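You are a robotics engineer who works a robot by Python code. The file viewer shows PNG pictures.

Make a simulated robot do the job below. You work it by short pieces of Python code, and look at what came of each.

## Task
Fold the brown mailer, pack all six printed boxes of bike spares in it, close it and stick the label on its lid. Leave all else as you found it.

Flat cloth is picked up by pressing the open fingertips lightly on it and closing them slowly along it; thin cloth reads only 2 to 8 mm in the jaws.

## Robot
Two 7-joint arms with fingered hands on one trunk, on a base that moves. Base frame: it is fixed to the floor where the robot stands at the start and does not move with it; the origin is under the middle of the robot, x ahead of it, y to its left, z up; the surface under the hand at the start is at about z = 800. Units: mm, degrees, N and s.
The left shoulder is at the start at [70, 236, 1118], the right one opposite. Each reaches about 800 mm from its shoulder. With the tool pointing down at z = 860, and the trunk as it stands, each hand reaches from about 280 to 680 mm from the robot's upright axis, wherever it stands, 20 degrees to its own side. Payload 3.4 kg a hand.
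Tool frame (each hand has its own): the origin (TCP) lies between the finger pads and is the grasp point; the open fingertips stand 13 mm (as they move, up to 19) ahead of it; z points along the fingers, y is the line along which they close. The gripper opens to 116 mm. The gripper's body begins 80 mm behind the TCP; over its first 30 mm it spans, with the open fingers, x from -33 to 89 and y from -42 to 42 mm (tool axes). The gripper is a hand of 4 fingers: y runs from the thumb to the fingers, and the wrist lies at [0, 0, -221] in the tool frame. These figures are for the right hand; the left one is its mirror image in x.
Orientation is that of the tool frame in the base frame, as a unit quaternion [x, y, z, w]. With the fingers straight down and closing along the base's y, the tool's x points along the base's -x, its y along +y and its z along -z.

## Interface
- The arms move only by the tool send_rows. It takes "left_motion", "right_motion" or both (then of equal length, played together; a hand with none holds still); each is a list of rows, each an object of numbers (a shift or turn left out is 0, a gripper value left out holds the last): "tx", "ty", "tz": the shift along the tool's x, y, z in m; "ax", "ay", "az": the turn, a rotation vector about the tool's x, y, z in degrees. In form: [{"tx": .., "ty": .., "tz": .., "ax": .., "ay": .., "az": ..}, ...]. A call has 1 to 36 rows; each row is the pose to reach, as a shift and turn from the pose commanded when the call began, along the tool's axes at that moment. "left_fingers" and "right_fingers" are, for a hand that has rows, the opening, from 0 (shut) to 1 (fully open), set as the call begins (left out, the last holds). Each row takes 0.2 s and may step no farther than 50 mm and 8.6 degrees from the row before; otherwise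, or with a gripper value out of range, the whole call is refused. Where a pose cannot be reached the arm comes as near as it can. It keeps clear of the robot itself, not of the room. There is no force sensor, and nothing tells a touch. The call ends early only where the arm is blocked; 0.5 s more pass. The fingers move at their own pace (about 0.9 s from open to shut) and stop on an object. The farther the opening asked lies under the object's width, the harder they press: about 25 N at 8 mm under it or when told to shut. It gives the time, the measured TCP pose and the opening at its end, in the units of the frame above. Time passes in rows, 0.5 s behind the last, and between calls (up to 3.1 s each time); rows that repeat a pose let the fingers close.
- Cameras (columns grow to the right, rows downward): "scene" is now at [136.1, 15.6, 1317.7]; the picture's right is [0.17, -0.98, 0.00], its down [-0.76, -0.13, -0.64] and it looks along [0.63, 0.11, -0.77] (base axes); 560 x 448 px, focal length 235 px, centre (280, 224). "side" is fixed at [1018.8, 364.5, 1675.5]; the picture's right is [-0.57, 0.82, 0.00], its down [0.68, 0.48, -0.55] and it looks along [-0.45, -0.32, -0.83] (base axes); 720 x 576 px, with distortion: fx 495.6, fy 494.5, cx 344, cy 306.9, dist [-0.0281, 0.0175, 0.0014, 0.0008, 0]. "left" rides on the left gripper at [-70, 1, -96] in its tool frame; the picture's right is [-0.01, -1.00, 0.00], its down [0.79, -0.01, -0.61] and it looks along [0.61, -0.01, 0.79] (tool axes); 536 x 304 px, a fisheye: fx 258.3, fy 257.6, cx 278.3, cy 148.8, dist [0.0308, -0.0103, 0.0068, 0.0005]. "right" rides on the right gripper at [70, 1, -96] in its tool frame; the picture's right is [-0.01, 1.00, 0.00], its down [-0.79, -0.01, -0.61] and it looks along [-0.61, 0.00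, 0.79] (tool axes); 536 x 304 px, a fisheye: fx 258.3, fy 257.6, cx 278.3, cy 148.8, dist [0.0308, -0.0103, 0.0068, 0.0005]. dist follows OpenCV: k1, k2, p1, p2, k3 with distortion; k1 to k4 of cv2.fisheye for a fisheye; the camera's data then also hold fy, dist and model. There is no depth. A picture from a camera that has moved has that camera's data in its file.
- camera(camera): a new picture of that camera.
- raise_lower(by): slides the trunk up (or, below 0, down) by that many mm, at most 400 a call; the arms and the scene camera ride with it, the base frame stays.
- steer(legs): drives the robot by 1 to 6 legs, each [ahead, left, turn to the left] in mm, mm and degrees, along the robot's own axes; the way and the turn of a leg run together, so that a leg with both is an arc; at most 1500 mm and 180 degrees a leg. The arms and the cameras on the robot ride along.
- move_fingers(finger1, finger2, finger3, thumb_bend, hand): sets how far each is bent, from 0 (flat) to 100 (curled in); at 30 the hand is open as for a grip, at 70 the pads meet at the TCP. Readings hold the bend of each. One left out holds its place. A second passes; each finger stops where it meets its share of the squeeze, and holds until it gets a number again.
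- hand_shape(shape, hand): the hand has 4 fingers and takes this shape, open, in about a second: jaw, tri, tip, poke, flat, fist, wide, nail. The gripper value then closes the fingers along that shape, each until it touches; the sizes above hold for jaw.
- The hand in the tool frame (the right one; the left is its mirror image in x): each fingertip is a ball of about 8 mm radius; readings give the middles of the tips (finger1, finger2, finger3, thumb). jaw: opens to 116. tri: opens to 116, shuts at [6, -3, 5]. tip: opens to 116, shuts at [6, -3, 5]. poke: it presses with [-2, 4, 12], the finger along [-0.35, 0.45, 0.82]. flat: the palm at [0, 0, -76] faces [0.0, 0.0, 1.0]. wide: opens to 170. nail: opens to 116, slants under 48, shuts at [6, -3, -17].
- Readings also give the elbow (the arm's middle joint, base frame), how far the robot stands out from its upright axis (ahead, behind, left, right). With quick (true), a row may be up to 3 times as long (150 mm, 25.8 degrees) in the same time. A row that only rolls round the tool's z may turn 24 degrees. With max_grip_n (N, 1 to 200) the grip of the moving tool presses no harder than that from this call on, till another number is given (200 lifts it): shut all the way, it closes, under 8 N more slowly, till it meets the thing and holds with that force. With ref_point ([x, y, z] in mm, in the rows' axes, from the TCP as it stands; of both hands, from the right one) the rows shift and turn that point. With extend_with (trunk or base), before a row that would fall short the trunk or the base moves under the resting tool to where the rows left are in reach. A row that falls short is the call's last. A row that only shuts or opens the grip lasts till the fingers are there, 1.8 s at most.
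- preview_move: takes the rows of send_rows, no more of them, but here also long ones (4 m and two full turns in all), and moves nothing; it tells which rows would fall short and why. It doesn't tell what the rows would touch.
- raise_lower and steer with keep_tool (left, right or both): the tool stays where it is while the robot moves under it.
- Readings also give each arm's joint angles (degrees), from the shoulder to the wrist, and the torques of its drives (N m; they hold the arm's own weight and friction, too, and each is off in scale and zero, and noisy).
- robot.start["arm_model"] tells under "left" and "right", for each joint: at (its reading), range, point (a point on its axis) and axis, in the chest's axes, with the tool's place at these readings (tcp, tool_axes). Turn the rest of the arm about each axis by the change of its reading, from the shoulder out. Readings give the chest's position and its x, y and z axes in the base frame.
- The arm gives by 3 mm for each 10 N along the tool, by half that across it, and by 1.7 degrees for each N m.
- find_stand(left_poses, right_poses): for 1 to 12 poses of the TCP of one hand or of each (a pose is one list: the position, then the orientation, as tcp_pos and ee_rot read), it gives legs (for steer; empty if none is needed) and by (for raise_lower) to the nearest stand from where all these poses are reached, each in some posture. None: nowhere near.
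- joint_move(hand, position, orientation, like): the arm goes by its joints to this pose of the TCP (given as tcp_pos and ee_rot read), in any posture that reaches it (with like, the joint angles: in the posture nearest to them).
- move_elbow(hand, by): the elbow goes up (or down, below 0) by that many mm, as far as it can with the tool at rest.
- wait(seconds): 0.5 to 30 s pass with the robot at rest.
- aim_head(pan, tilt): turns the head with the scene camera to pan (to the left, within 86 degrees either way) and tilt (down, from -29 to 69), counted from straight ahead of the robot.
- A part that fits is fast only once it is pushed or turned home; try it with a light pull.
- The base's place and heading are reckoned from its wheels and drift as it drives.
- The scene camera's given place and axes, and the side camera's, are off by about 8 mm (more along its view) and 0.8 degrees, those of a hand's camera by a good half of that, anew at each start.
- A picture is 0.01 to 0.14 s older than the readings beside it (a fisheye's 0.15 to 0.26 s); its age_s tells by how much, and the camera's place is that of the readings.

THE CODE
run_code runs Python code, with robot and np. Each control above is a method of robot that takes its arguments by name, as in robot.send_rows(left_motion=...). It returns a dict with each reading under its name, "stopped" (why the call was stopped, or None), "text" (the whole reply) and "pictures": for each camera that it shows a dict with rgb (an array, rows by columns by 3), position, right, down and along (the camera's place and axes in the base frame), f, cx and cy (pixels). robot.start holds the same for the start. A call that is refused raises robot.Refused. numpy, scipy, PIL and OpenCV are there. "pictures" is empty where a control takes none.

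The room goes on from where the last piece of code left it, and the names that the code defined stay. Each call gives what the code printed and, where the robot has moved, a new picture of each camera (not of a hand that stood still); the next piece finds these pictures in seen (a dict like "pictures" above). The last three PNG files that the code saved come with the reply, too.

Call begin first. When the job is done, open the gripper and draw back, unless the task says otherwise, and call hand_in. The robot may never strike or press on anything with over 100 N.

Request:
begin()

```text
The code runs in /workdir/runs/start0.
time_s: 0.0
left_tcp_pos: [366.4, 300.9, 953.8]
left_ee_rot: [0.0, 1.0, -0.001, -0.001]
left_opening: 115.9
left_shape: jaw
left_bend: [30.0, 30.0, 30.0, 30.0]
left_fingertips: [[-18.8, 66.1, 4.9], [19.3, 65.8, 5.2], [19.1, -66.3, 4.8], [-18.8, -66.2, 4.6]]
left_joint angles: [37.6, 68.8, -20.4, 128.0, 87.9, -115.0, 138.0]
left_joint torques: [9.47, 5.47, 4.75, 0.06, 0.03, 0.07, -0.03]
left_elbow: [155.4, 488.0, 1049.5]
right_tcp_pos: [548.1, -157.4, 1024.6]
right_ee_rot: [0.0, 1.0, -0.001, -0.002]
right_opening: 116.0
right_shape: jaw
right_bend: [30.0, 30.0, 30.0, 30.0]
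right_fingertips: [[18.7, 66.8, 4.9], [-19.1, 66.2, 4.5], [-18.5, -66.4, 5.2], [18.9, -66.2, 5.2]]
right_joint angles: [87.8, 25.6, -61.7, 72.9, 79.2, -115.3, -45.6]
right_joint torques: [13.53, -0.44, 4.47, 0.33, -0.01, -0.04, 0.03]
right_elbow: [326.3, -329.0, 1126.9]
trunk travel left (down, up): [-625.0, 315.0]
robot x, y, heading: [3.9, -0.4, 0.1]
stands out: [599.0, 263.0, 564.0, 408.0]
chest position: [3.7, 0.9, 1119.1]
chest axes: [[1.0, 0.0, -0.0027], [0.0, 1.0, -0.0007], [0.0027, 0.0007, 1.0]]
head pan, tilt: [10.1, 49.9]
at 0 s; pictures: scene, right, left, side
```

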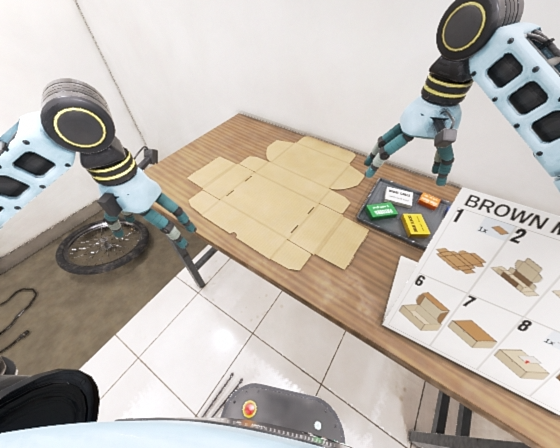

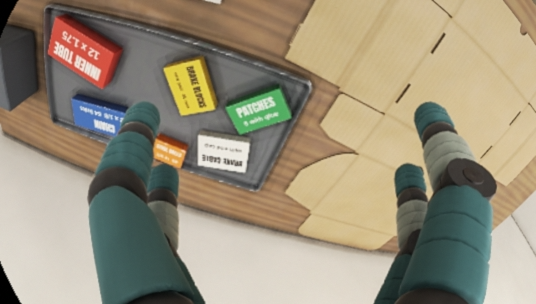

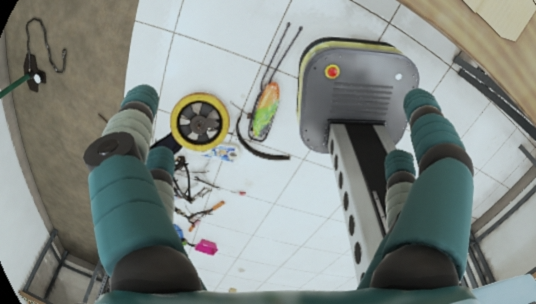

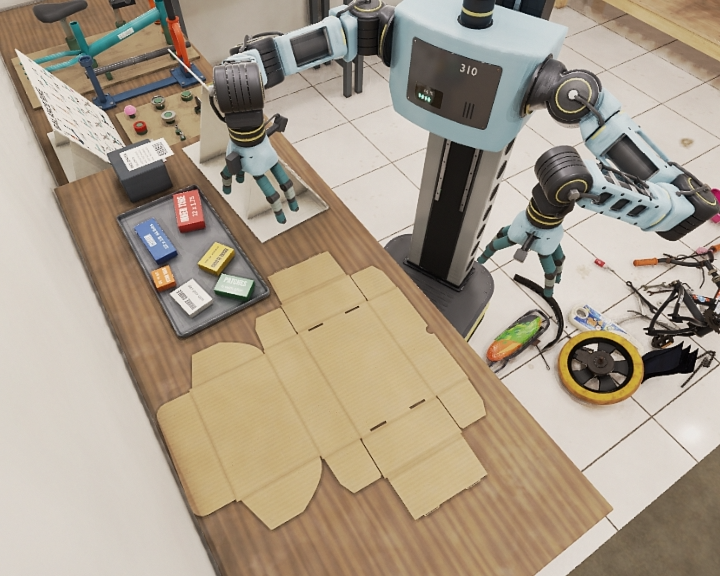

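```python
from PIL import Image
import cv2
print(robot.start.keys())
print(robot.start['arm_model'])
def save(p,name,s=2,crop=None):
    im=p['rgb'] if isinstance(p,dict) else p
    if crop: im=im[crop[1]:crop[3],crop[0]:crop[2]]
    Image.fromarray(im).resize((int(im.shape[1]*s),int(im.shape[0]*s)),Image.LANCZOS).save(name)
save(robot.start['pictures']['side'],'side0.png',2)
r=robot.aim_head(pan=-40,tilt=45)
print(r['text'])
print({k:(v if k!='rgb' else v.shape) for k,v in r['pictures']['scene'].items()})
save(r['pictures']['scene'],'s1.png',2.5)
```

```text
dict_keys(['stopped', 'text', 'time_s', 'left_tcp_pos', 'left_ee_rot', 'left_opening', 'left_shape', 'left_bend', 'left_fingertips', 'left_joint angles', 'left_joint torques', 'left_elbow', 'right_tcp_pos', 'right_ee_rot', 'right_opening', 'right_shape', 'right_bend', 'right_fingertips', 'right_joint angles', 'right_joint torques', 'right_elbow', 'trunk travel left (down, up)', 'robot x, y, heading', 'stands out', 'chest position', 'chest axes', 'head pan, tilt', 'pictures', 'arm_model'])
{'left': {'at': [37.57, 68.84, -20.41, 128.02, 87.9, -115.01, 138.02], 'range': [[-66.0, 170.0], [-23.0, 147.0], [-147.0, 147.0], [2.0, 144.0], [-164.0, 164.0], [-115.0, 115.0], [-172.0, 172.0]], 'point': [[66.9, 168.4, 0.4], [66.9, 235.3, 0.4], [85.1, 311.8, -22.9], [154.3, 486.8, -68.4], [234.6, 440.2, -28.0], [359.4, 301.1, 59.6], [359.6, 301.2, 4.6]], 'axis': [[0.0, -1.0, -0.0007], [0.791, -0.0004, 0.6119], [-0.2209, -0.9327, 0.2849], [0.259, -0.3377, -0.9049], [-0.6047, 0.6738, -0.4246], [-0.7431, -0.6691, -0.0034], [-0.0039, -0.0009, 1.0]], 'slides': [False, False, False, False, False, False, False], 'tcp': [360.3, 301.3, -161.8], 'tool_axes': [[-1.0, -0.0003, -0.0039], [-0.0003, 1.0, 0.0009], [0.0039, 0.0009, -1.0]]}, 'right':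 {'at': [87.78, 25.57, -61.72, 72.93, 79.18, -115.3, -45.62], 'range': [[-66.0, 170.0], [-23.0, 147.0], [-147.0, 147.0], [2.0, 144.0], [-164.0, 164.0], [-115.0, 115.0], [-172.0, 172.0]], 'point': [[66.9, -170.0, 0.2], [66.9, -236.9, 0.1], [140.9, -272.3, -2.6], [324.9, -332.1, 4.3], [408.8, -289.2, 41.3], [541.7, -158.7, 130.2], [541.9, -158.7, 75.2]], 'axis': [[0.0, -1.0, -0.0007], [-0.0361, 0.0007, -0.9993], [0.9015, -0.4316, -0.0328], [-0.1726, -0.4279, 0.8872], [0.644, 0.6325, 0.4304], [0.6997, -0.7145, 0.003], [0.0044, 0.0001, -1.0]], 'slides': [False, False, False, False, False, False, False], 'tcp': [542.7, -158.7, -91.3], 'tool_axes': [[-1.0, -0.0004, -0.0044], [-0.0004, 1.0, 0.0001], [0.0044, 0.0001, -1.0]]}}
time_s: 1.6
left_tcp_pos: [366.6, 301.1, 953.5]
left_ee_rot: [0.0, 1.0, -0.001, -0.002]
left_opening: 115.9
left_shape: jaw
left_bend: [30.0, 30.0, 30.0, 30.0]
left_fingertips: [[-18.8, 66.1, 4.9], [19.3, 65.8, 5.2], [19.1, -66.3, 4.8], [-18.8, -66.2, 4.6]]
left_joint angles: [37.5, 68.8, -20.4, 127.9, 87.9, -115.0, 137.9]
left_joint torques: [9.33, 5.54, 4.83, 0.21, 0.02, 0.06, -0.02]
left_elbow: [155.4, 488.0, 1049.5]
right_tcp_pos: [547.7, -157.5, 1024.7]
right_ee_rot: [0.0, 1.0, -0.001, -0.002]
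right_opening: 116.0
right_shape: jaw
right_bend: [30.0, 30.0, 30.0, 30.0]
right_fingertips: [[18.7, 66.8, 4.9], [-19.1, 66.2, 4.5], [-18.5, -66.4, 5.2], [18.9, -66.2, 5.2]]
right_joint angles: [87.8, 25.6, -61.7, 73.0, 79.2, -115.4, -45.6]
right_joint torques: [13.73, -0.42, 4.54, 0.48, 0.02, 0.0, 0.0]
right_elbow: [326.3, -329.0, 1126.9]
trunk travel left (down, up): [-625.0, 315.0]
robot x, y, heading: [3.9, -0.4, 0.1]
stands out: [599.0, 263.0, 564.0, 408.0]
chest position: [3.7, 0.9, 1119.1]
chest axes: [[1.0, 0.0, -0.0028], [0.0, 1.0, -0.0007], [0.0028, 0.0007, 1.0]]
head pan, tilt: [-39.9, 45.0]
Traceback (most recent call last):
  File "code1", line 13, in <module>
    print({k:(v if k!='rgb' else v.shape) for k,v in r['pictures']['scene'].items()})
                                                     ~~~~~~~~~~~~~^^^^^^^^^
KeyError: 'scene'
at 2 s; pictures: scene, side, side0.png
```

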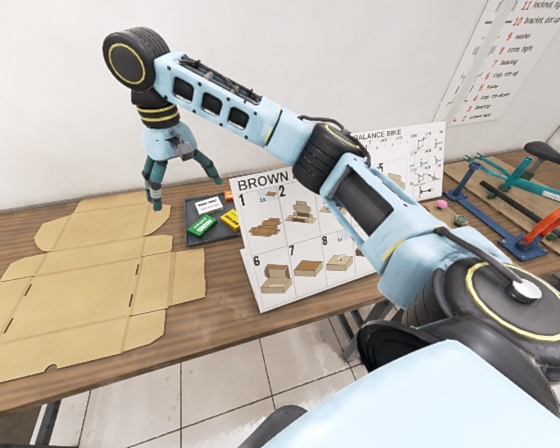

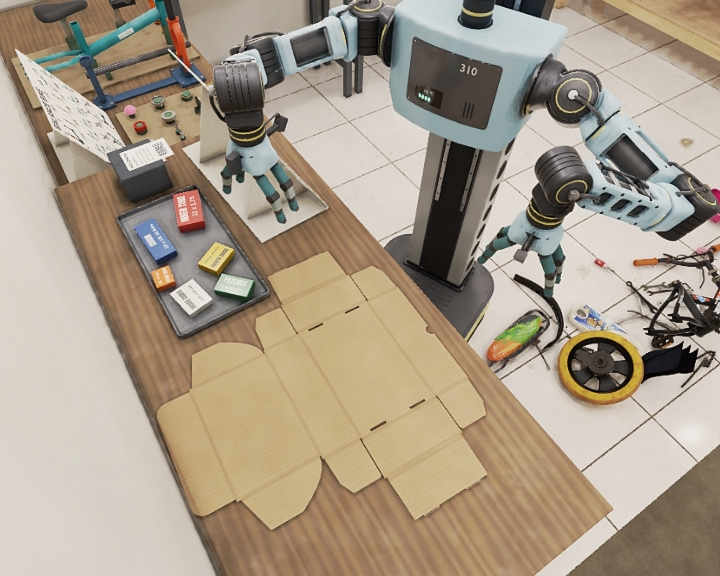

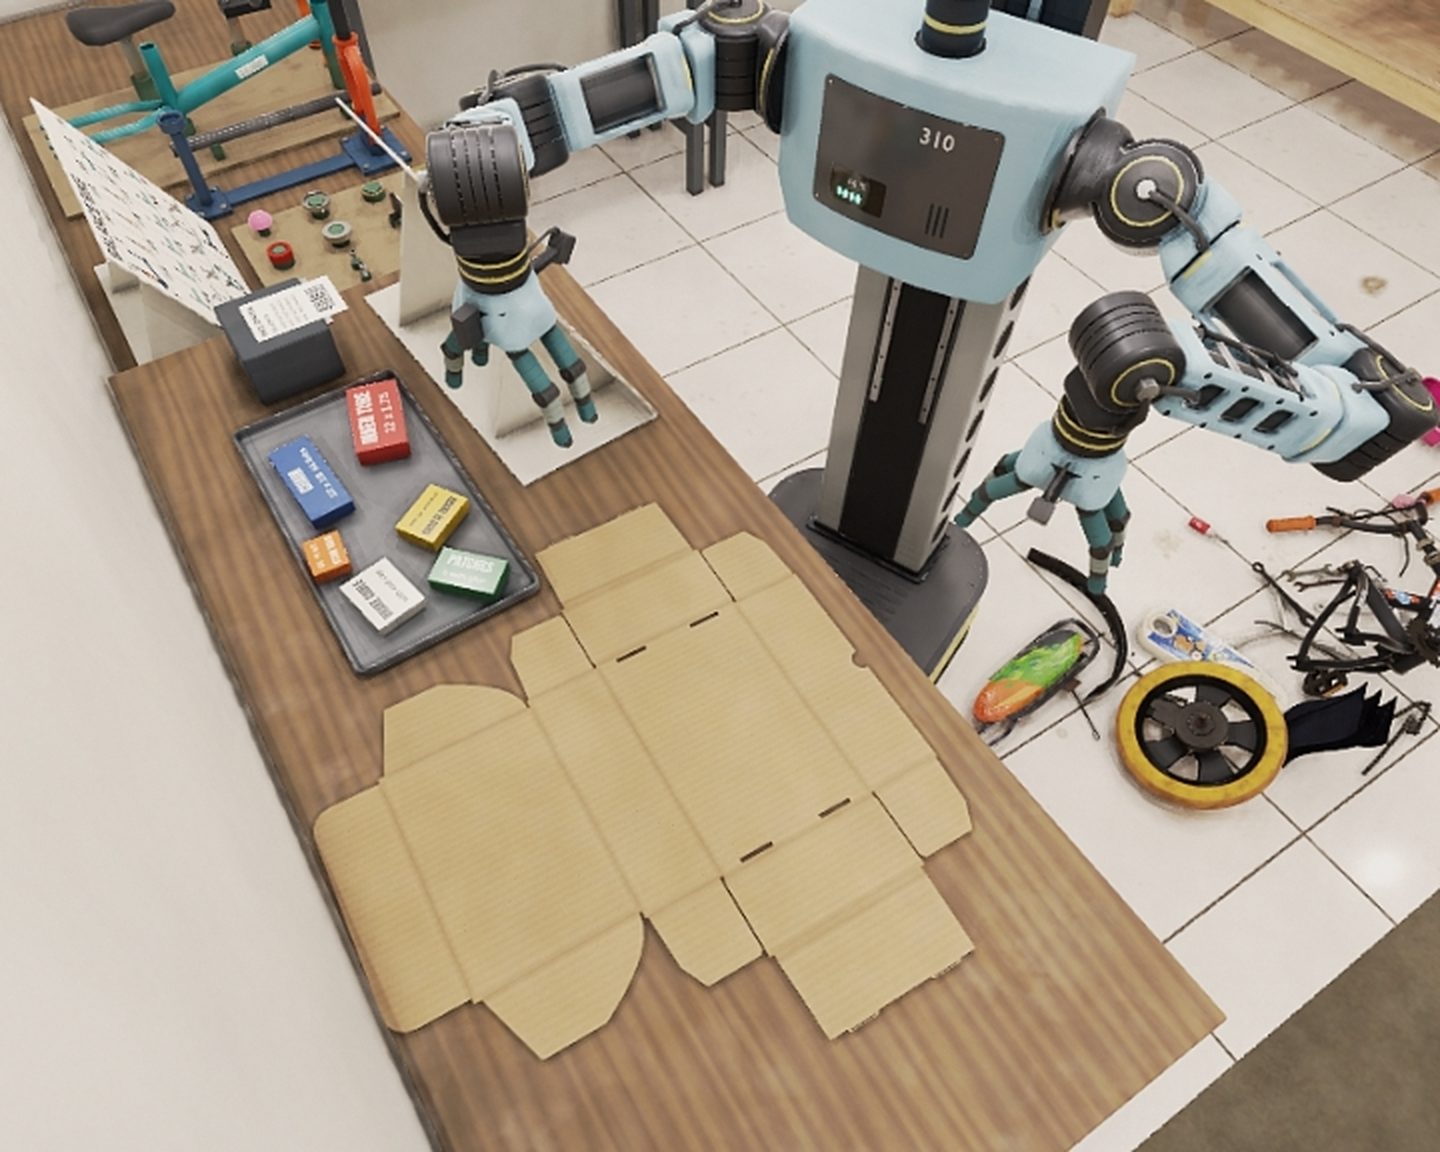

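```python
from scipy.spatial.transform import Rotation as Rot
np.set_printoptions(precision=1,suppress=True,linewidth=160)
for k,p in seen.items(): print(k,{a:(b if a!='rgb' else b.shape) for a,b in p.items()})
for k,p in robot.start['pictures'].items(): print(k,{a:(b if a!='rgb' else b.shape) for a,b in p.items()})
def KD(p):
    K=np.array([[p['f'],0,p['cx']],[0,p.get('fy',p['f']),p['cy']],[0,0,1.]])
    return K,np.array(p.get('dist',[0,0,0,0,0]),float)
def camR(p):
    R=np.array([p['right'],p['down'],p['along']],float).T
    u,s,vt=np.linalg.svd(R); return u@vt
def isfish(p): return 'fish' in str(p.get('model',''))
def ray(p,uv):
    K,D=KD(p); uv=np.array(uv,float).reshape(-1,1,2)
    n=(cv2.fisheye.undistortPoints(uv,K,D) if isfish(p) else cv2.undistortPoints(uv,K,D)).reshape(-1,2)
    d=np.c_[n,np.ones(len(n))]@camR(p).T
    return d/np.linalg.norm(d,axis=1)[:,None]
def onz(p,uv,z):
    d=ray(p,uv); o=np.array(p['position'],float)
    return o+d*((z-o[2])/d[:,2])[:,None]
def proj(p,X):
    K,D=KD(p); X=np.array(X,float).reshape(-1,3)
    c=(X-np.array(p['position']))@camR(p)
    if isfish(p):
        r=np.hypot(c[:,0],c[:,1])+1e-9; th=np.arctan2(r,c[:,2])
        td=th*(1+D[0]*th**2+D[1]*th**4+D[2]*th**6+D[3]*th**8)
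        return np.c_[K[0,0]*td*c[:,0]/r+K[0,2],K[1,1]*td*c[:,1]/r+K[1,2]]
    x=c[:,0]/c[:,2];y=c[:,1]/c[:,2];r2=x*x+y*y
    k=1+D[0]*r2+D[1]*r2**2+D[4]*r2**3
    xd=x*k+2*D[2]*x*y+D[3]*(r2+2*x*x); yd=y*k+D[2]*(r2+2*y*y)+2*D[3]*x*y
    return np.c_[K[0,0]*xd+K[0,2],K[1,1]*yd+K[1,2]]
def tri(*obs):
    A=np.zeros((3,3));b=np.zeros(3);L=[]
    for p,uv in obs:
        d=ray(p,uv)[0];o=np.array(p['position'],float);M=np.eye(3)-np.outer(d,d);A+=M;b+=M@o;L.append((M,o))
    x=np.linalg.solve(A,b); return x,[round(float(np.linalg.norm(M@(x-o))),1) for M,o in L]
S0=robot.start['pictures']['side']; C0=robot.start['pictures']['scene']
pts={'tblcorner near-left':(612,510),'tbl far':(220,576),'tbl far right':(54,188),'tbl near':(468,342),'baseFL':(437,397),'baseBL':(361,438),'baseBR':(298,333),'baseFR':(367,300),'board base1':(263,242),'bb2':(328,208),'bb3':(182,148)}
for k,v in pts.items(): print(k,onz(S0,v,800))
print(tri((S0,(612,510)),(C0,(145,168))))
print(tri((S0,(416,520)),(C0,(188,176))))
print(tri((S0,(328,251)),(C0,(344,269))))
```

```text
scene {'position': array([ 121.7,  -56. , 1325.3]), 'right': array([-0.6, -0.8,  0. ]), 'down': array([-0.5,  0.5, -0.7]), 'along': array([ 0.5, -0.5, -0.7]), 'f': 234.9, 'cx': 280.0, 'cy': 224.0, 'age_s': 0.024, 'rgb': (448, 560, 3)}
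right {'position': array([ 479. , -157.9, 1121. ]), 'right': array([ 0.,  1., -0.]), 'down': array([ 0.8, -0. ,  0.6]), 'along': array([ 0.6, -0. , -0.8]), 'f': 258.3, 'cx': 278.3, 'cy': 148.8, 'fy': 257.6, 'dist': array([ 0., -0.,  0.,  0.]), 'model': 'fisheye', 'age_s': 0.214, 'rgb': (304, 536, 3)}
left {'position': array([ 436.6,  304.1, 1049.9]), 'right': array([ 0., -1., -0.]), 'down': array([-0.8, -0. ,  0.6]), 'along': array([-0.6, -0. , -0.8]), 'f': 258.3, 'cx': 278.3, 'cy': 148.8, 'fy': 257.6, 'dist': array([ 0., -0.,  0.,  0.]), 'model': 'fisheye', 'age_s': 0.232, 'rgb': (304, 536, 3)}
side {'position': array([1018.8,  364.5, 1675.5]), 'right': array([-0.6,  0.8,  0. ]), 'down': array([ 0.7,  0.5, -0.6]), 'along': array([-0.5, -0.3, -0.8]), 'f': 495.6, 'cx': 344.0, 'cy': 306.9, 'fy': 494.5, 'dist': array([-0.,  0.,  0.,  0.,  0.]), 'model': 'radial', 'age_s': 0.069, 'rgb': (576, 720, 3)}
scene {'position': array([ 136.1,   15.6, 1317.7]), 'right': array([ 0.2, -1. ,  0. ]), 'down': array([-0.8, -0.1, -0.6]), 'along': array([ 0.6,  0.1, -0.8]), 'f': 234.9, 'cx': 280.0, 'cy': 224.0, 'age_s': 0.044, 'rgb': (448, 560, 3)}
right {'position': array([ 479.3, -157.9, 1120.9]), 'right': array([ 0.,  1., -0.]), 'down': array([ 0.8, -0. ,  0.6]), 'along': array([ 0.6, -0. , -0.8]), 'f': 258.3, 'cx': 278.3, 'cy': 148.8, 'fy': 257.6, 'dist': array([ 0., -0.,  0.,  0.]), 'model': 'fisheye', 'age_s': 0.201, 'rgb': (304, 536, 3)}
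left {'position': array([ 436.3,  303.9, 1050.3]), 'right': array([ 0., -1., -0.]), 'down': array([-0.8, -0. ,  0.6]), 'along': array([-0.6, -0. , -0.8]), 'f': 258.3, 'cx': 278.3, 'cy': 148.8, 'fy': 257.6, 'dist': array([ 0., -0.,  0.,  0.]), 'model': 'fisheye', 'age_s': 0.253, 'rgb': (304, 536, 3)}
side {'position': array([1018.8,  364.5, 1675.5]), 'right': array([-0.6,  0.8,  0. ]), 'down': array([ 0.7,  0.5, -0.6]), 'along': array([-0.5, -0.3, -0.8]), 'f': 495.6, 'cx': 344.0, 'cy': 306.9, 'fy': 494.5, 'dist': array([-0.,  0.,  0.,  0.,  0.]), 'model': 'radial', 'age_s': 0.09, 'rgb': (576, 720, 3)}
tblcorner near-left [[621.4 634.9 800. ]]
tbl far [[1068.8  162.5  800. ]]
tbl far right [[ 664.9 -784.4  800. ]]
tbl near [[468.9 288.  800. ]]
baseFL [[610.  294.5 800. ]]
baseBL [[758.2 220.5 800. ]]
baseBR [[648.8  -7.7 800. ]]
baseFR [[499.6  63.2 800. ]]
board base1 [[ 500.7 -225.5  800. ]]
bb2 [[ 325.5 -165.6  800. ]]
bb3 [[ 367.1 -625.3  800. ]]
(array([668.7, 586.1, 860.4]), [32.3, 32.3])
(array([783.3, 420.4, 762.9]), [56.0, 56.0])
(array([441.5, -85.3, 807.2]), [3.5, 3.5])
at 2 s; pictures: none, as the robot has not moved
```

```python
np.set_printoptions(precision=2,suppress=True,linewidth=160)
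from PIL import ImageDraw
def ortho(p,x0,x1,y0,y1,z,s=1.5,T=None,grid=50,name=None):
    # picture up = +x, left=+y  (frame T: 4x4 local->base)
    H=int((x1-x0)*s);W=int((y1-y0)*s)
    xs=x1-(np.arange(H)+.5)/s; ys=y1-(np.arange(W)+.5)/s
    X,Y=np.meshgrid(xs,ys,indexing='ij'); P=np.stack([X.ravel(),Y.ravel(),np.full(X.size,z,float)],1)
    if T is not None: P=P@T[:3,:3].T+T[:3,3]
    uv=proj(p,P).astype(np.float32)
    bad=((P-p['position'])@camR(p)[:,2])<(-50 if isfish(p) else 1); uv[bad]=-10
    im=cv2.remap(p['rgb'],uv[:,0].reshape(H,W),uv[:,1].reshape(H,W),cv2.INTER_CUBIC)
    I=Image.fromarray(im); d=ImageDraw.Draw(I,'RGBA')
    if grid:
        for x in np.arange(np.ceil(x0/grid)*grid,x1,grid):
            r=(x1-x)*s; d.line([(0,r),(W,r)],fill=(0,0,255,50)); d.text((2,r),str(int(x)),fill=(255,0,0,255))
        for y in np.arange(np.ceil(y0/grid)*grid,y1,grid):
            c=(y1-y)*s; d.line([(c,0),(c,H)],fill=(0,0,255,50)); d.text((c+2,2),str(int(y)),fill=(255,0,0,255))
    if name: I.save(name)
    return I
ortho(S0,200,1150,-800,700,800,1.0,name='o1.png')
ortho(C0,200,1150,-800,700,800,1.0,name='o2.png')
ortho(robot.start['pictures']['right'],200,1150,-800,700,800,1.0,name='o3.png')
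```

```text
at 2 s; pictures: o1.png, o2.png, o3.png
```

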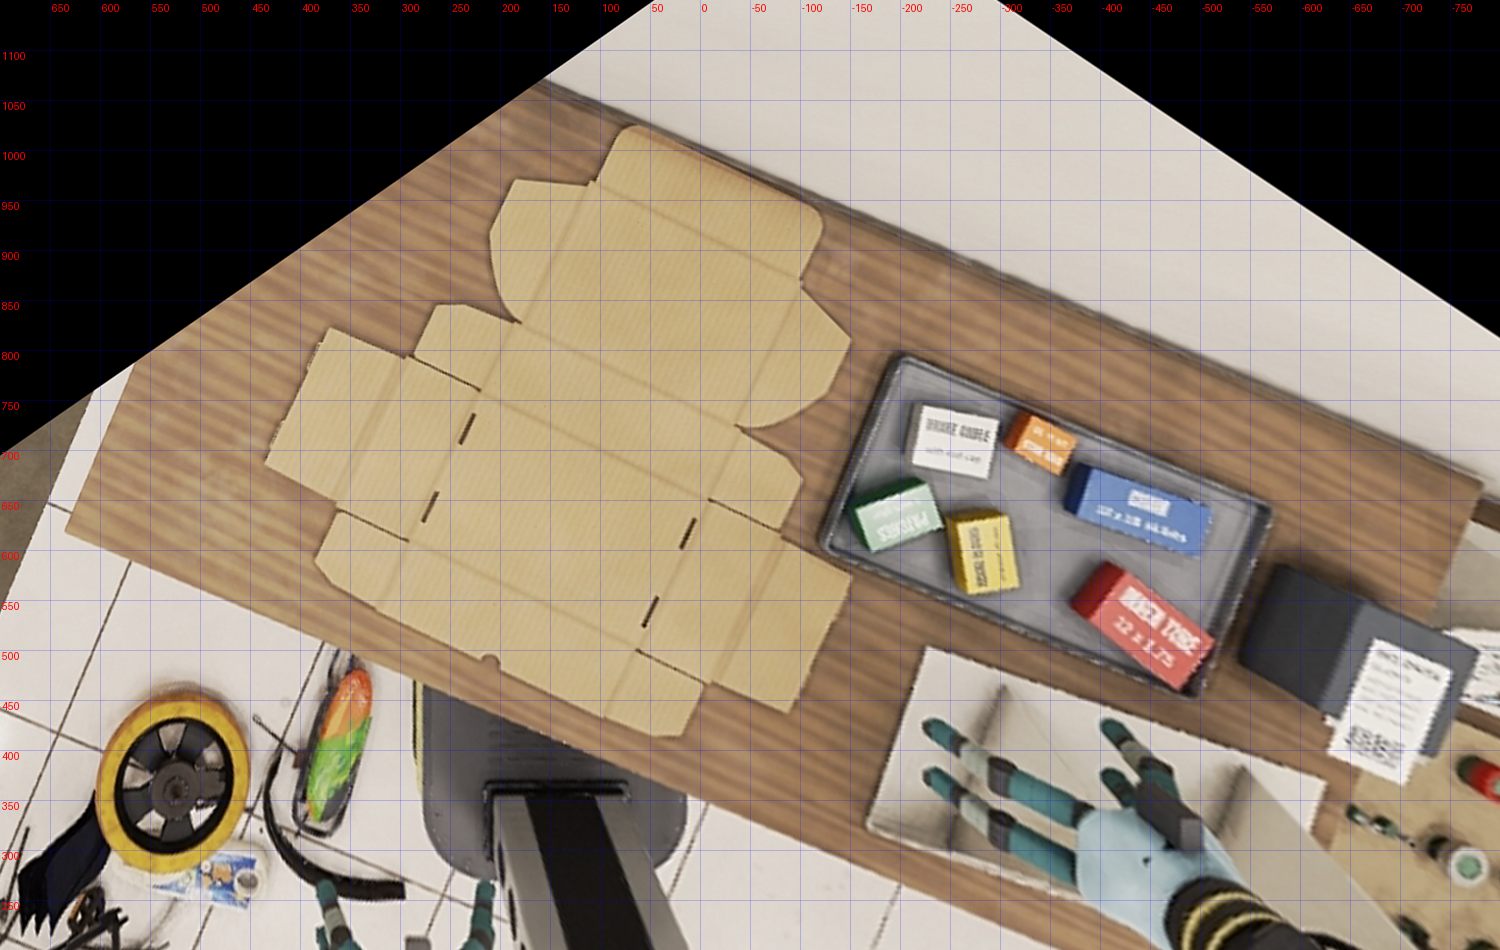

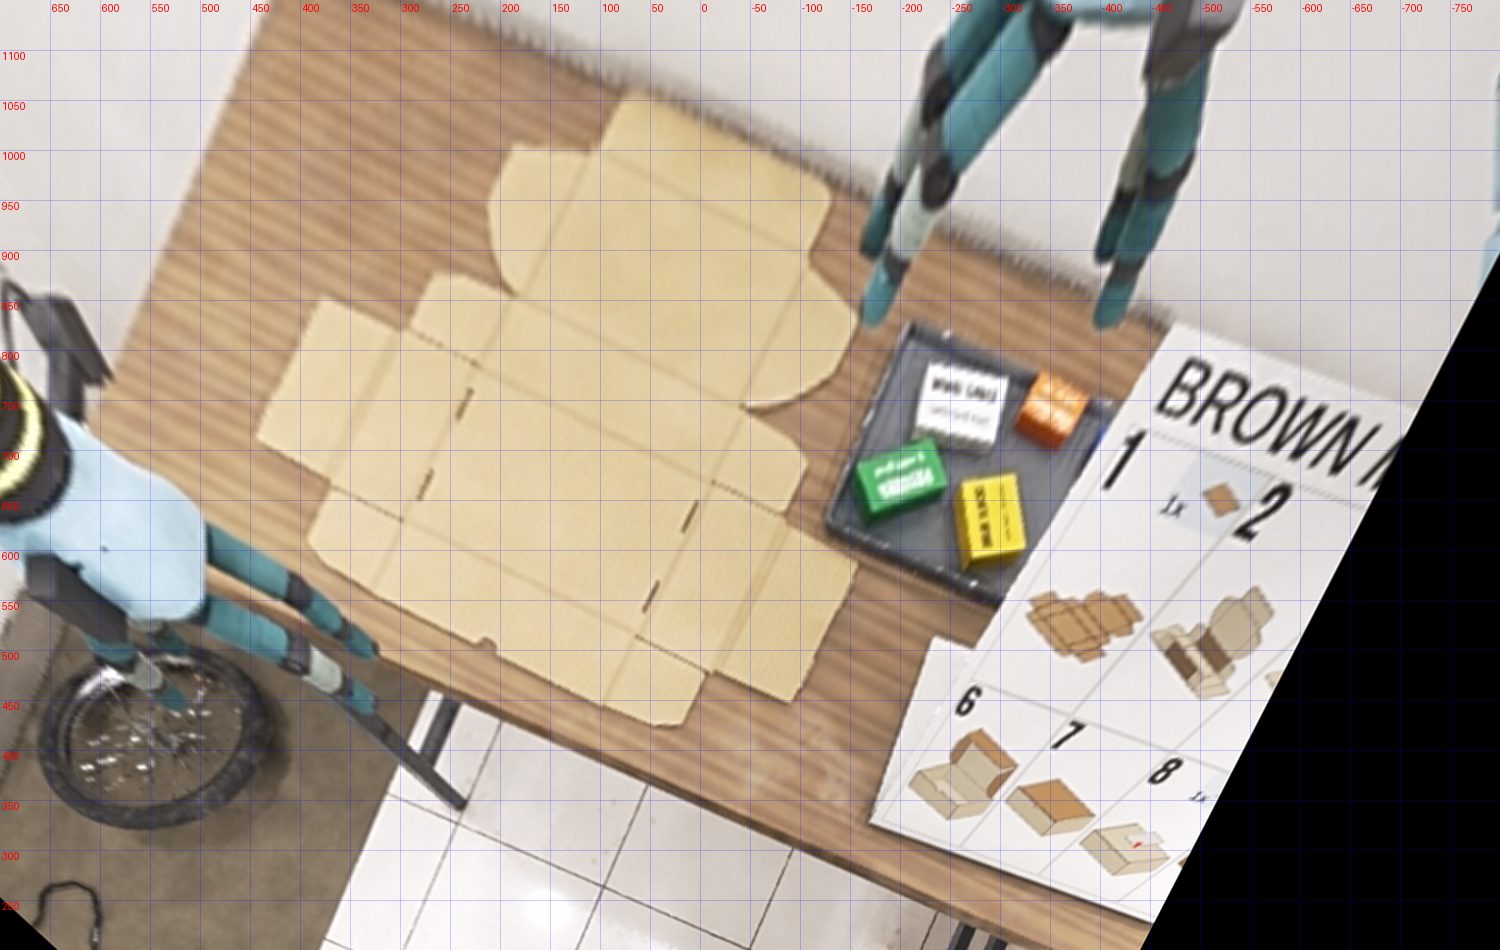

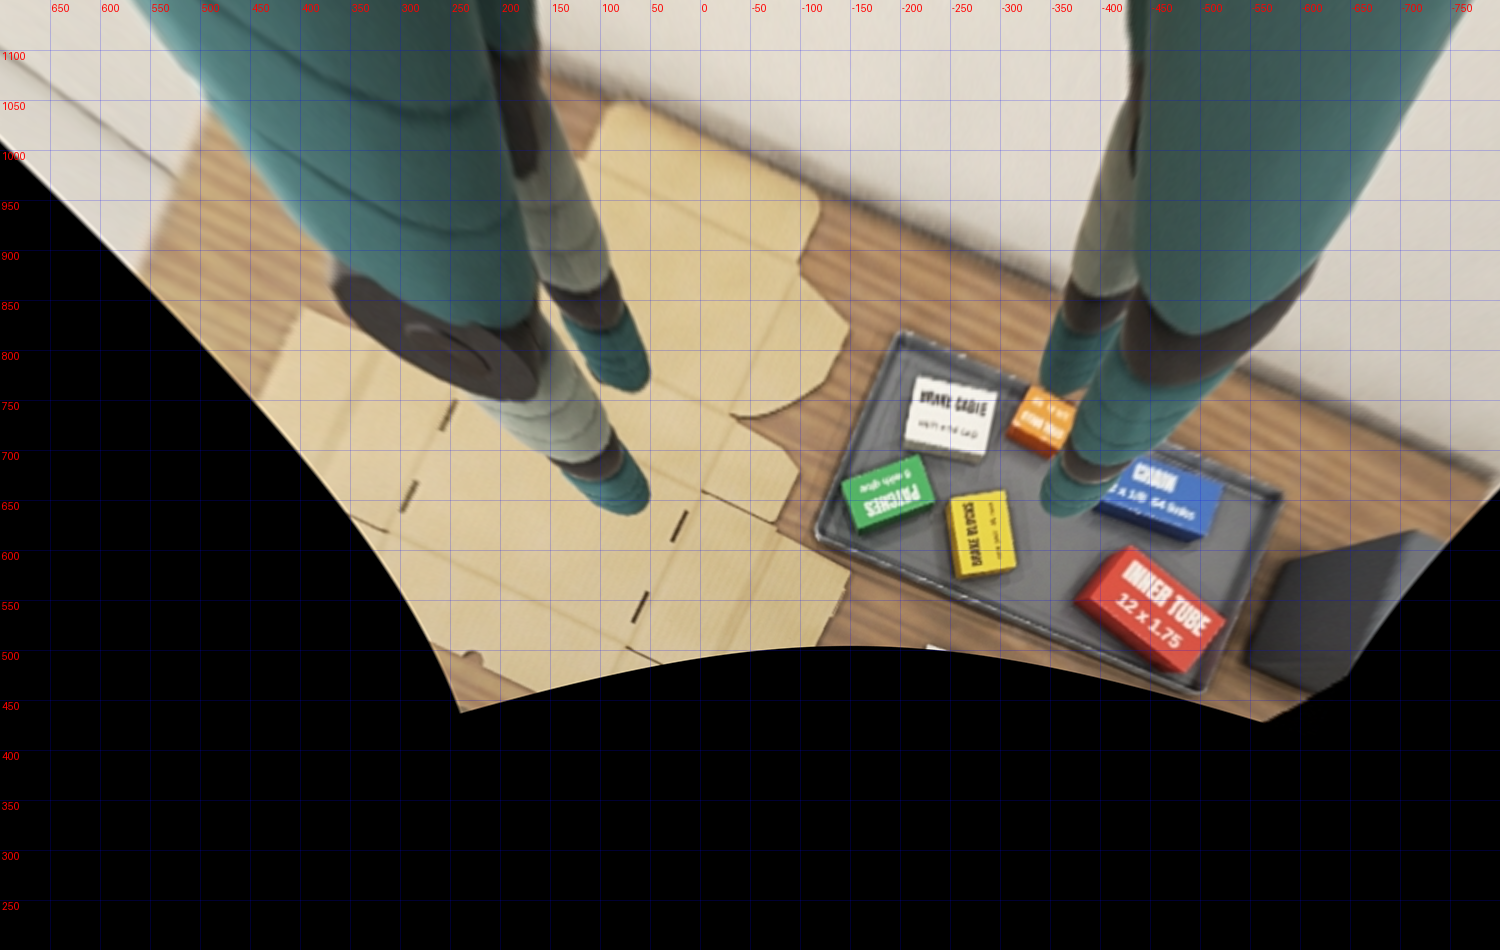

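```python
C1=seen['scene']
save(C0,'a.png',2.5); save(C1,'b.png',2.5); save(S0,'c.png',4,crop=(100,0,360,260))
print(tri((C0,(462,187)),(C1,(229,178))))
print(tri((C0,(462,187)),(S0,(211,90))))
```

```text
(array([ 480.46, -228.38, 1062.22]), [2.6, 2.6])
(array([ 478.32, -262.44, 1108.26]), [58.5, 58.5])
at 2 s; pictures: a.png, b.png, c.png
```

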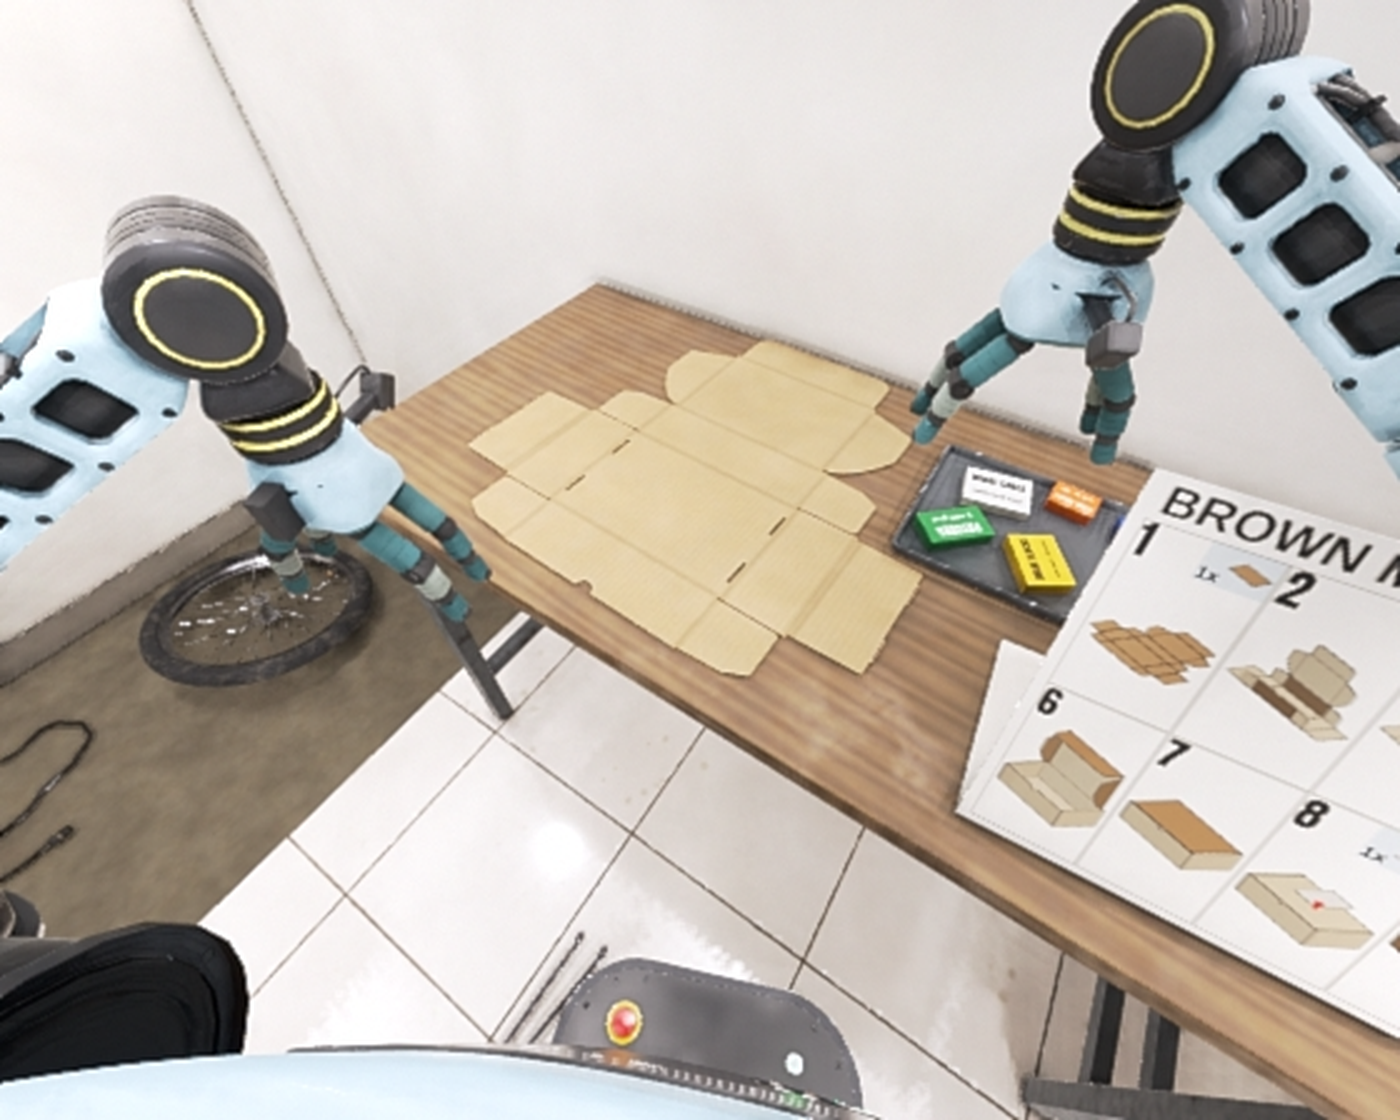

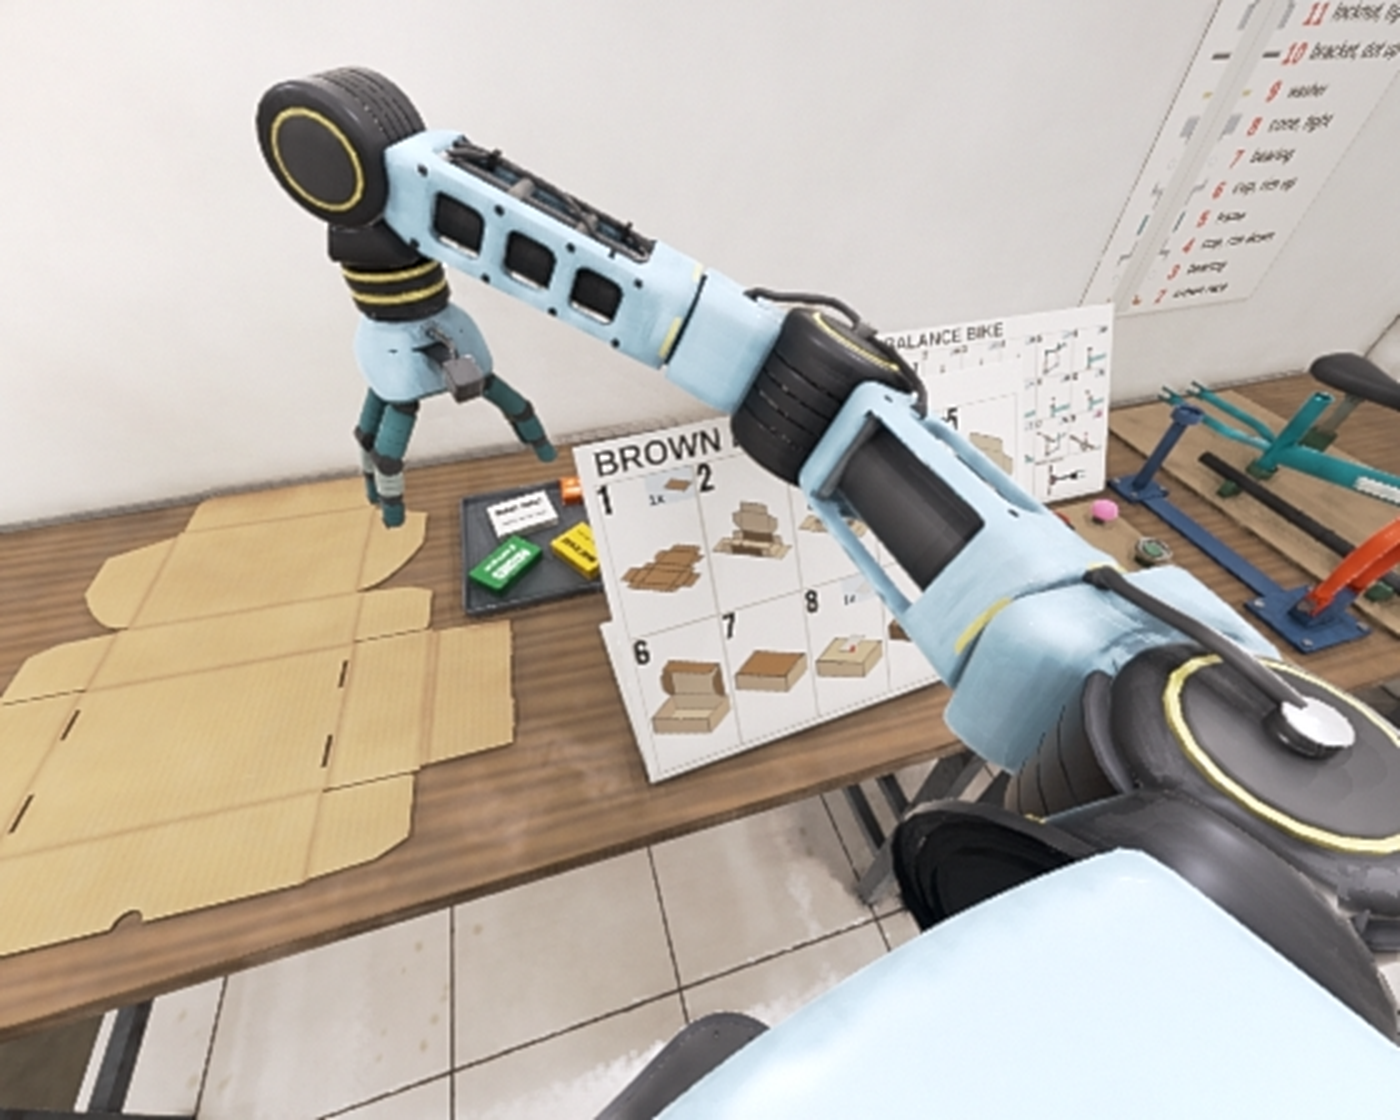

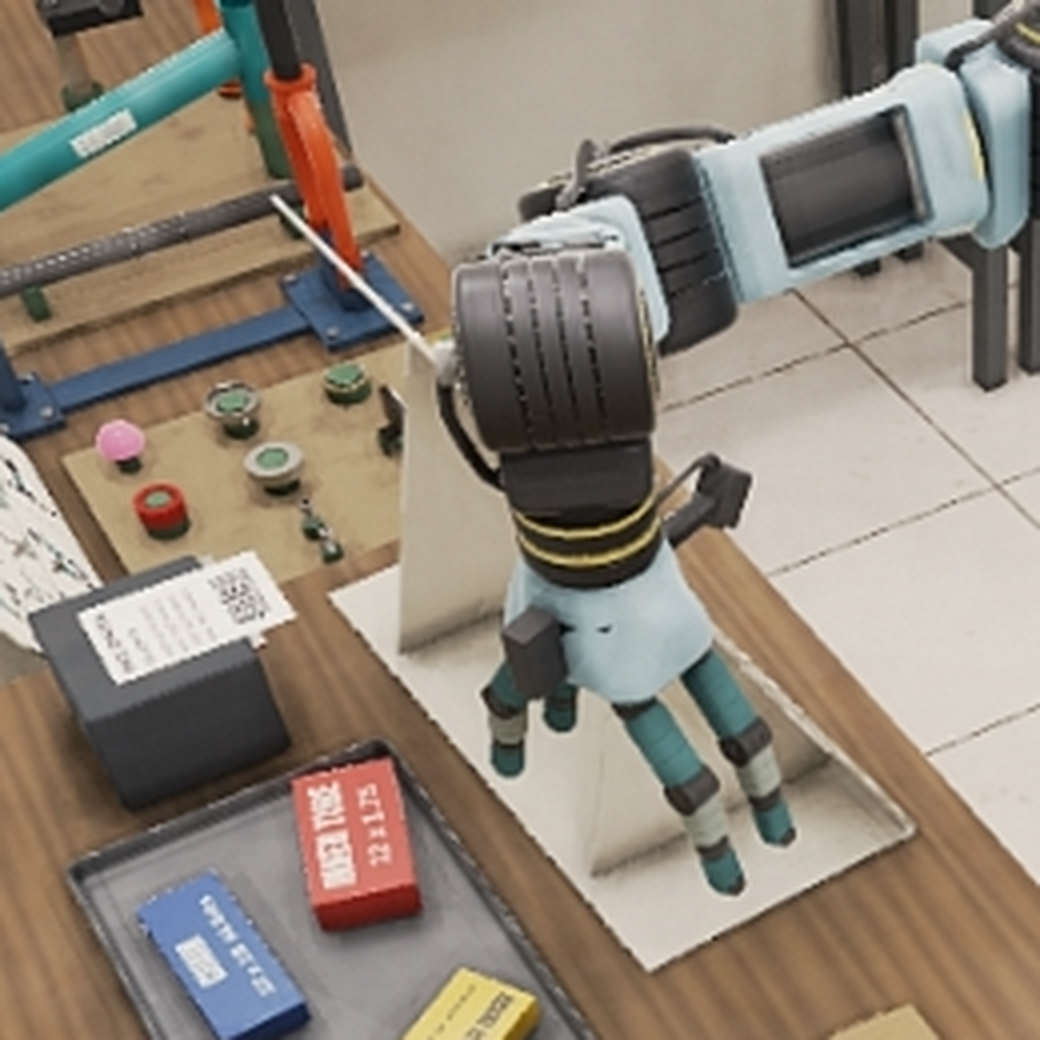

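```python
from scipy.spatial.transform import Slerp
ST={'r':robot.start}
CMD={}
def meas(h,r=None):
    r=r or ST['r']; return np.array(r[h+'_tcp_pos'],float),Rot.from_quat(r[h+'_ee_rot'])
def sync(hs=('left','right')):
    for h in hs: CMD[h]=meas(h)
def upd(r):
    ST['r']=r
    if r.get('stopped'): print('STOPPED:',r['stopped'])
    return r
def brief(hs=('left','right')):
    r=ST['r']
    for h in hs:
        p,R=meas(h); c,Rc=CMD[h]
        print(h,'p',p,'err',p-c,'rerr %.1f'%np.degrees((R*Rc.inv()).magnitude()),'open',r[h+'_opening'],'q',np.array(r[h+'_joint angles']),'elb',np.array(r[h+'_elbow']))
    print('t',r['time_s'],'base',r['robot x, y, heading'],'chest',r['chest position'])
def interp(start,wps,step=25,astep=6):
    out=[];p0,R0=start
    for p1,R1 in wps:
        p1=np.array(p1,float)
        n=max(1,int(np.ceil(np.linalg.norm(p1-p0)/step-1e-6)),int(np.ceil(np.degrees((R0.inv()*R1).magnitude())/astep-1e-6)))
        rv=(R0.inv()*R1).as_rotvec()
        for i in range(1,n+1): out.append((p0+(p1-p0)*i/n,R0*Rot.from_rotvec(rv*i/n)))
        p0,R0=p1,R1
    return out
def torows(start,poses):
    p0,R0=start; rows=[]
    for p,R in poses:
        t=R0.inv().apply(p-p0)/1000; a=np.degrees((R0.inv()*R).as_rotvec())
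        rows.append(dict(tx=float(t[0]),ty=float(t[1]),tz=float(t[2]),ax=float(a[0]),ay=float(a[1]),az=float(a[2])))
    return rows
def play(L=None,R=None,lf=None,rf=None,**kw):
    seqs={h:s for h,s in (('left',L),('right',R)) if s is not None}
    n=max(len(s) for s in seqs.values())
    for h in seqs: seqs[h]=list(seqs[h])+[seqs[h][-1]]*(n-len(seqs[h]))
    i=0
    while i<n:
        m=min(36,n-i)
        # keep the total turn of a call under 170 deg
        for h in seqs:
            for j in range(m):
                if np.degrees((CMD[h][1].inv()*seqs[h][i+j][1]).magnitude())>165: m=min(m,j); break
        a=dict(kw)
        for h in seqs:
            a[h+'_motion']=torows(CMD[h],seqs[h][i:i+m])
            f=lf if h=='left' else rf
            if f is not None and i==0: a[h+'_fingers']=float(f)
        r=upd(robot.send_rows(**a))
        if r.get('stopped'):
            sync(list(seqs)); return r
        for h in seqs: CMD[h]=seqs[h][i+m-1]
        i+=m
    return r
def go(L=None,R=None,step=30,astep=7,**kw):
    a=interp(CMD['left'],L,step,astep) if L else None
    b=interp(CMD['right'],R,step,astep) if R else None
    return play(a,b,**kw)
def look(c):
    r=robot.camera(camera=c); return r['pictures'][c]
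r=upd(robot.raise_lower(by=130)); sync(); brief()
DOWN=Rot.from_quat([0,1,0,0])
def Rz(a): return Rot.from_euler('z',a,degrees=True)
r=go(R=[([480,20,1130],DOWN)]); brief()
print(r['text'])
```

```text
left p [ 365.1  303.2 1083.9] err [0. 0. 0.] rerr 0.0 open 115.9 q [  37.7   68.9  -20.3  128.    88.2 -115.2  138. ] elb [ 157.   489.1 1177.9]
right p [ 548.8 -157.2 1153.6] err [0. 0. 0.] rerr 0.0 open 116.0 q [  88.    25.5  -61.8   72.8   79.3 -115.5  -45.6] elb [ 330.4 -330.6 1250.5]
t 3.8 base [3.9, -0.4, 0.1] chest [3.9, 1.3, 1245.8]
left p [ 365.1  303.1 1084.2] err [ 0.  -0.1  0.3] rerr 0.0 open 115.9 q [  37.4   68.8  -20.4  128.    87.8 -115.   138. ] elb [ 157.3  488.3 1178.7]
right p [ 478.5   19.2 1129.7] err [-1.5 -0.8 -0.3] rerr 0.4 open 116.0 q [  97.9    8.6  -81.3   76.7   95.  -101.2  -20.9] elb [ 342.1 -249.3 1293.4]
t 6.6 base [3.9, -0.4, 0.1] chest [3.1, 1.6, 1249.3]
time_s: 6.6
left_tcp_pos: [365.1, 303.1, 1084.2]
left_ee_rot: [0.0, 1.0, -0.001, -0.002]
left_opening: 115.9
left_shape: jaw
left_bend: [30.0, 30.0, 30.0, 30.0]
left_fingertips: [[-18.8, 66.1, 4.9], [19.3, 65.8, 5.2], [19.1, -66.3, 4.8], [-18.8, -66.2, 4.6]]
left_joint angles: [37.4, 68.8, -20.4, 128.0, 87.8, -115.0, 138.0]
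left_joint torques: [8.96, 5.8, 4.73, 0.19, 0.03, 0.1, -0.04]
left_elbow: [157.3, 488.3, 1178.7]
right_tcp_pos: [478.5, 19.2, 1129.7]
right_ee_rot: [-0.001, 1.0, -0.001, 0.003]
right_opening: 116.0
right_shape: jaw
right_bend: [30.0, 30.0, 30.0, 30.0]
right_fingertips: [[18.7, 66.8, 4.9], [-19.1, 66.2, 4.5], [-18.5, -66.4, 5.2], [18.9, -66.2, 5.2]]
right_joint angles: [97.9, 8.6, -81.3, 76.7, 95.0, -101.2, -20.9]
right_joint torques: [13.14, -0.18, 5.16, -1.46, 0.0, -0.04, -0.02]
right_elbow: [342.1, -249.3, 1293.4]
right joints allow a turn about the tool's z of: [190.0, -150.0]
trunk travel left (down, up): [-755.0, 185.0]
robot x, y, heading: [3.9, -0.4, 0.1]
stands out: [523.0, 263.0, 564.0, 313.0]
chest position: [3.1, 1.6, 1249.3]
chest axes: [[1.0, 0.0, -0.0026], [0.0, 1.0, -0.0011], [0.0026, 0.0011, 1.0]]
head pan, tilt: [-39.9, 45.0]
at 7 s; pictures: scene, right, left, side
```

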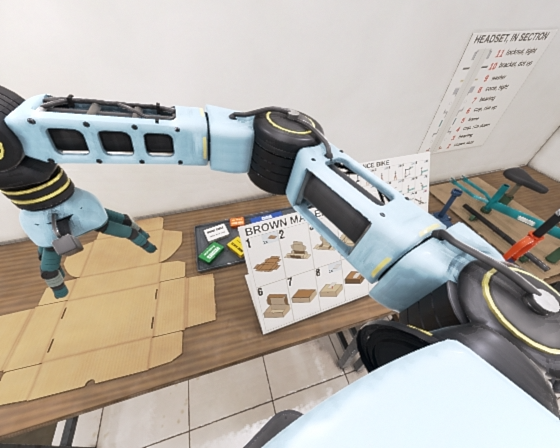

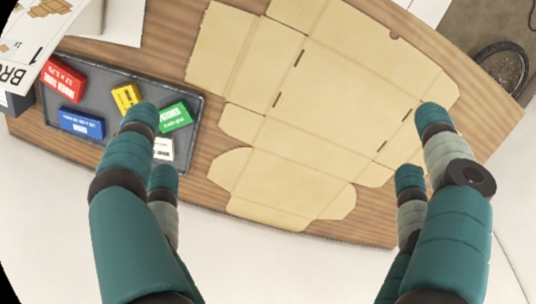

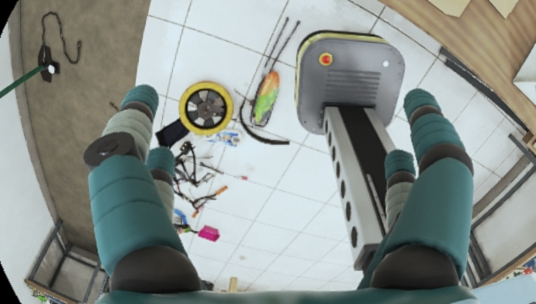

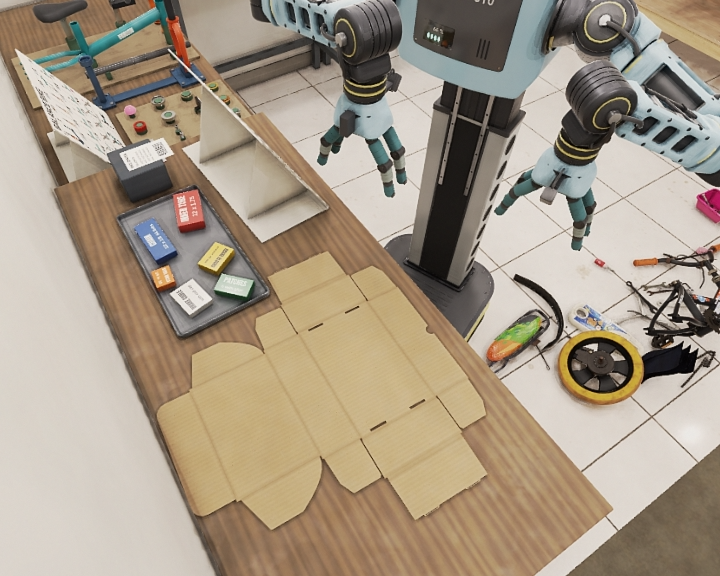

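```python
ortho(seen['side'],-900,700,-800,1100,0,0.6,grid=100,name='o1.png')
ortho(seen['left'],-900,900,-800,1100,0,0.6,grid=100,name='o2.png')
ortho(C0,-300,1200,-800,1100,0,0.6,grid=100,name='o3.png')
```

```text
at 7 s; pictures: o1.png, o2.png, o3.png
```

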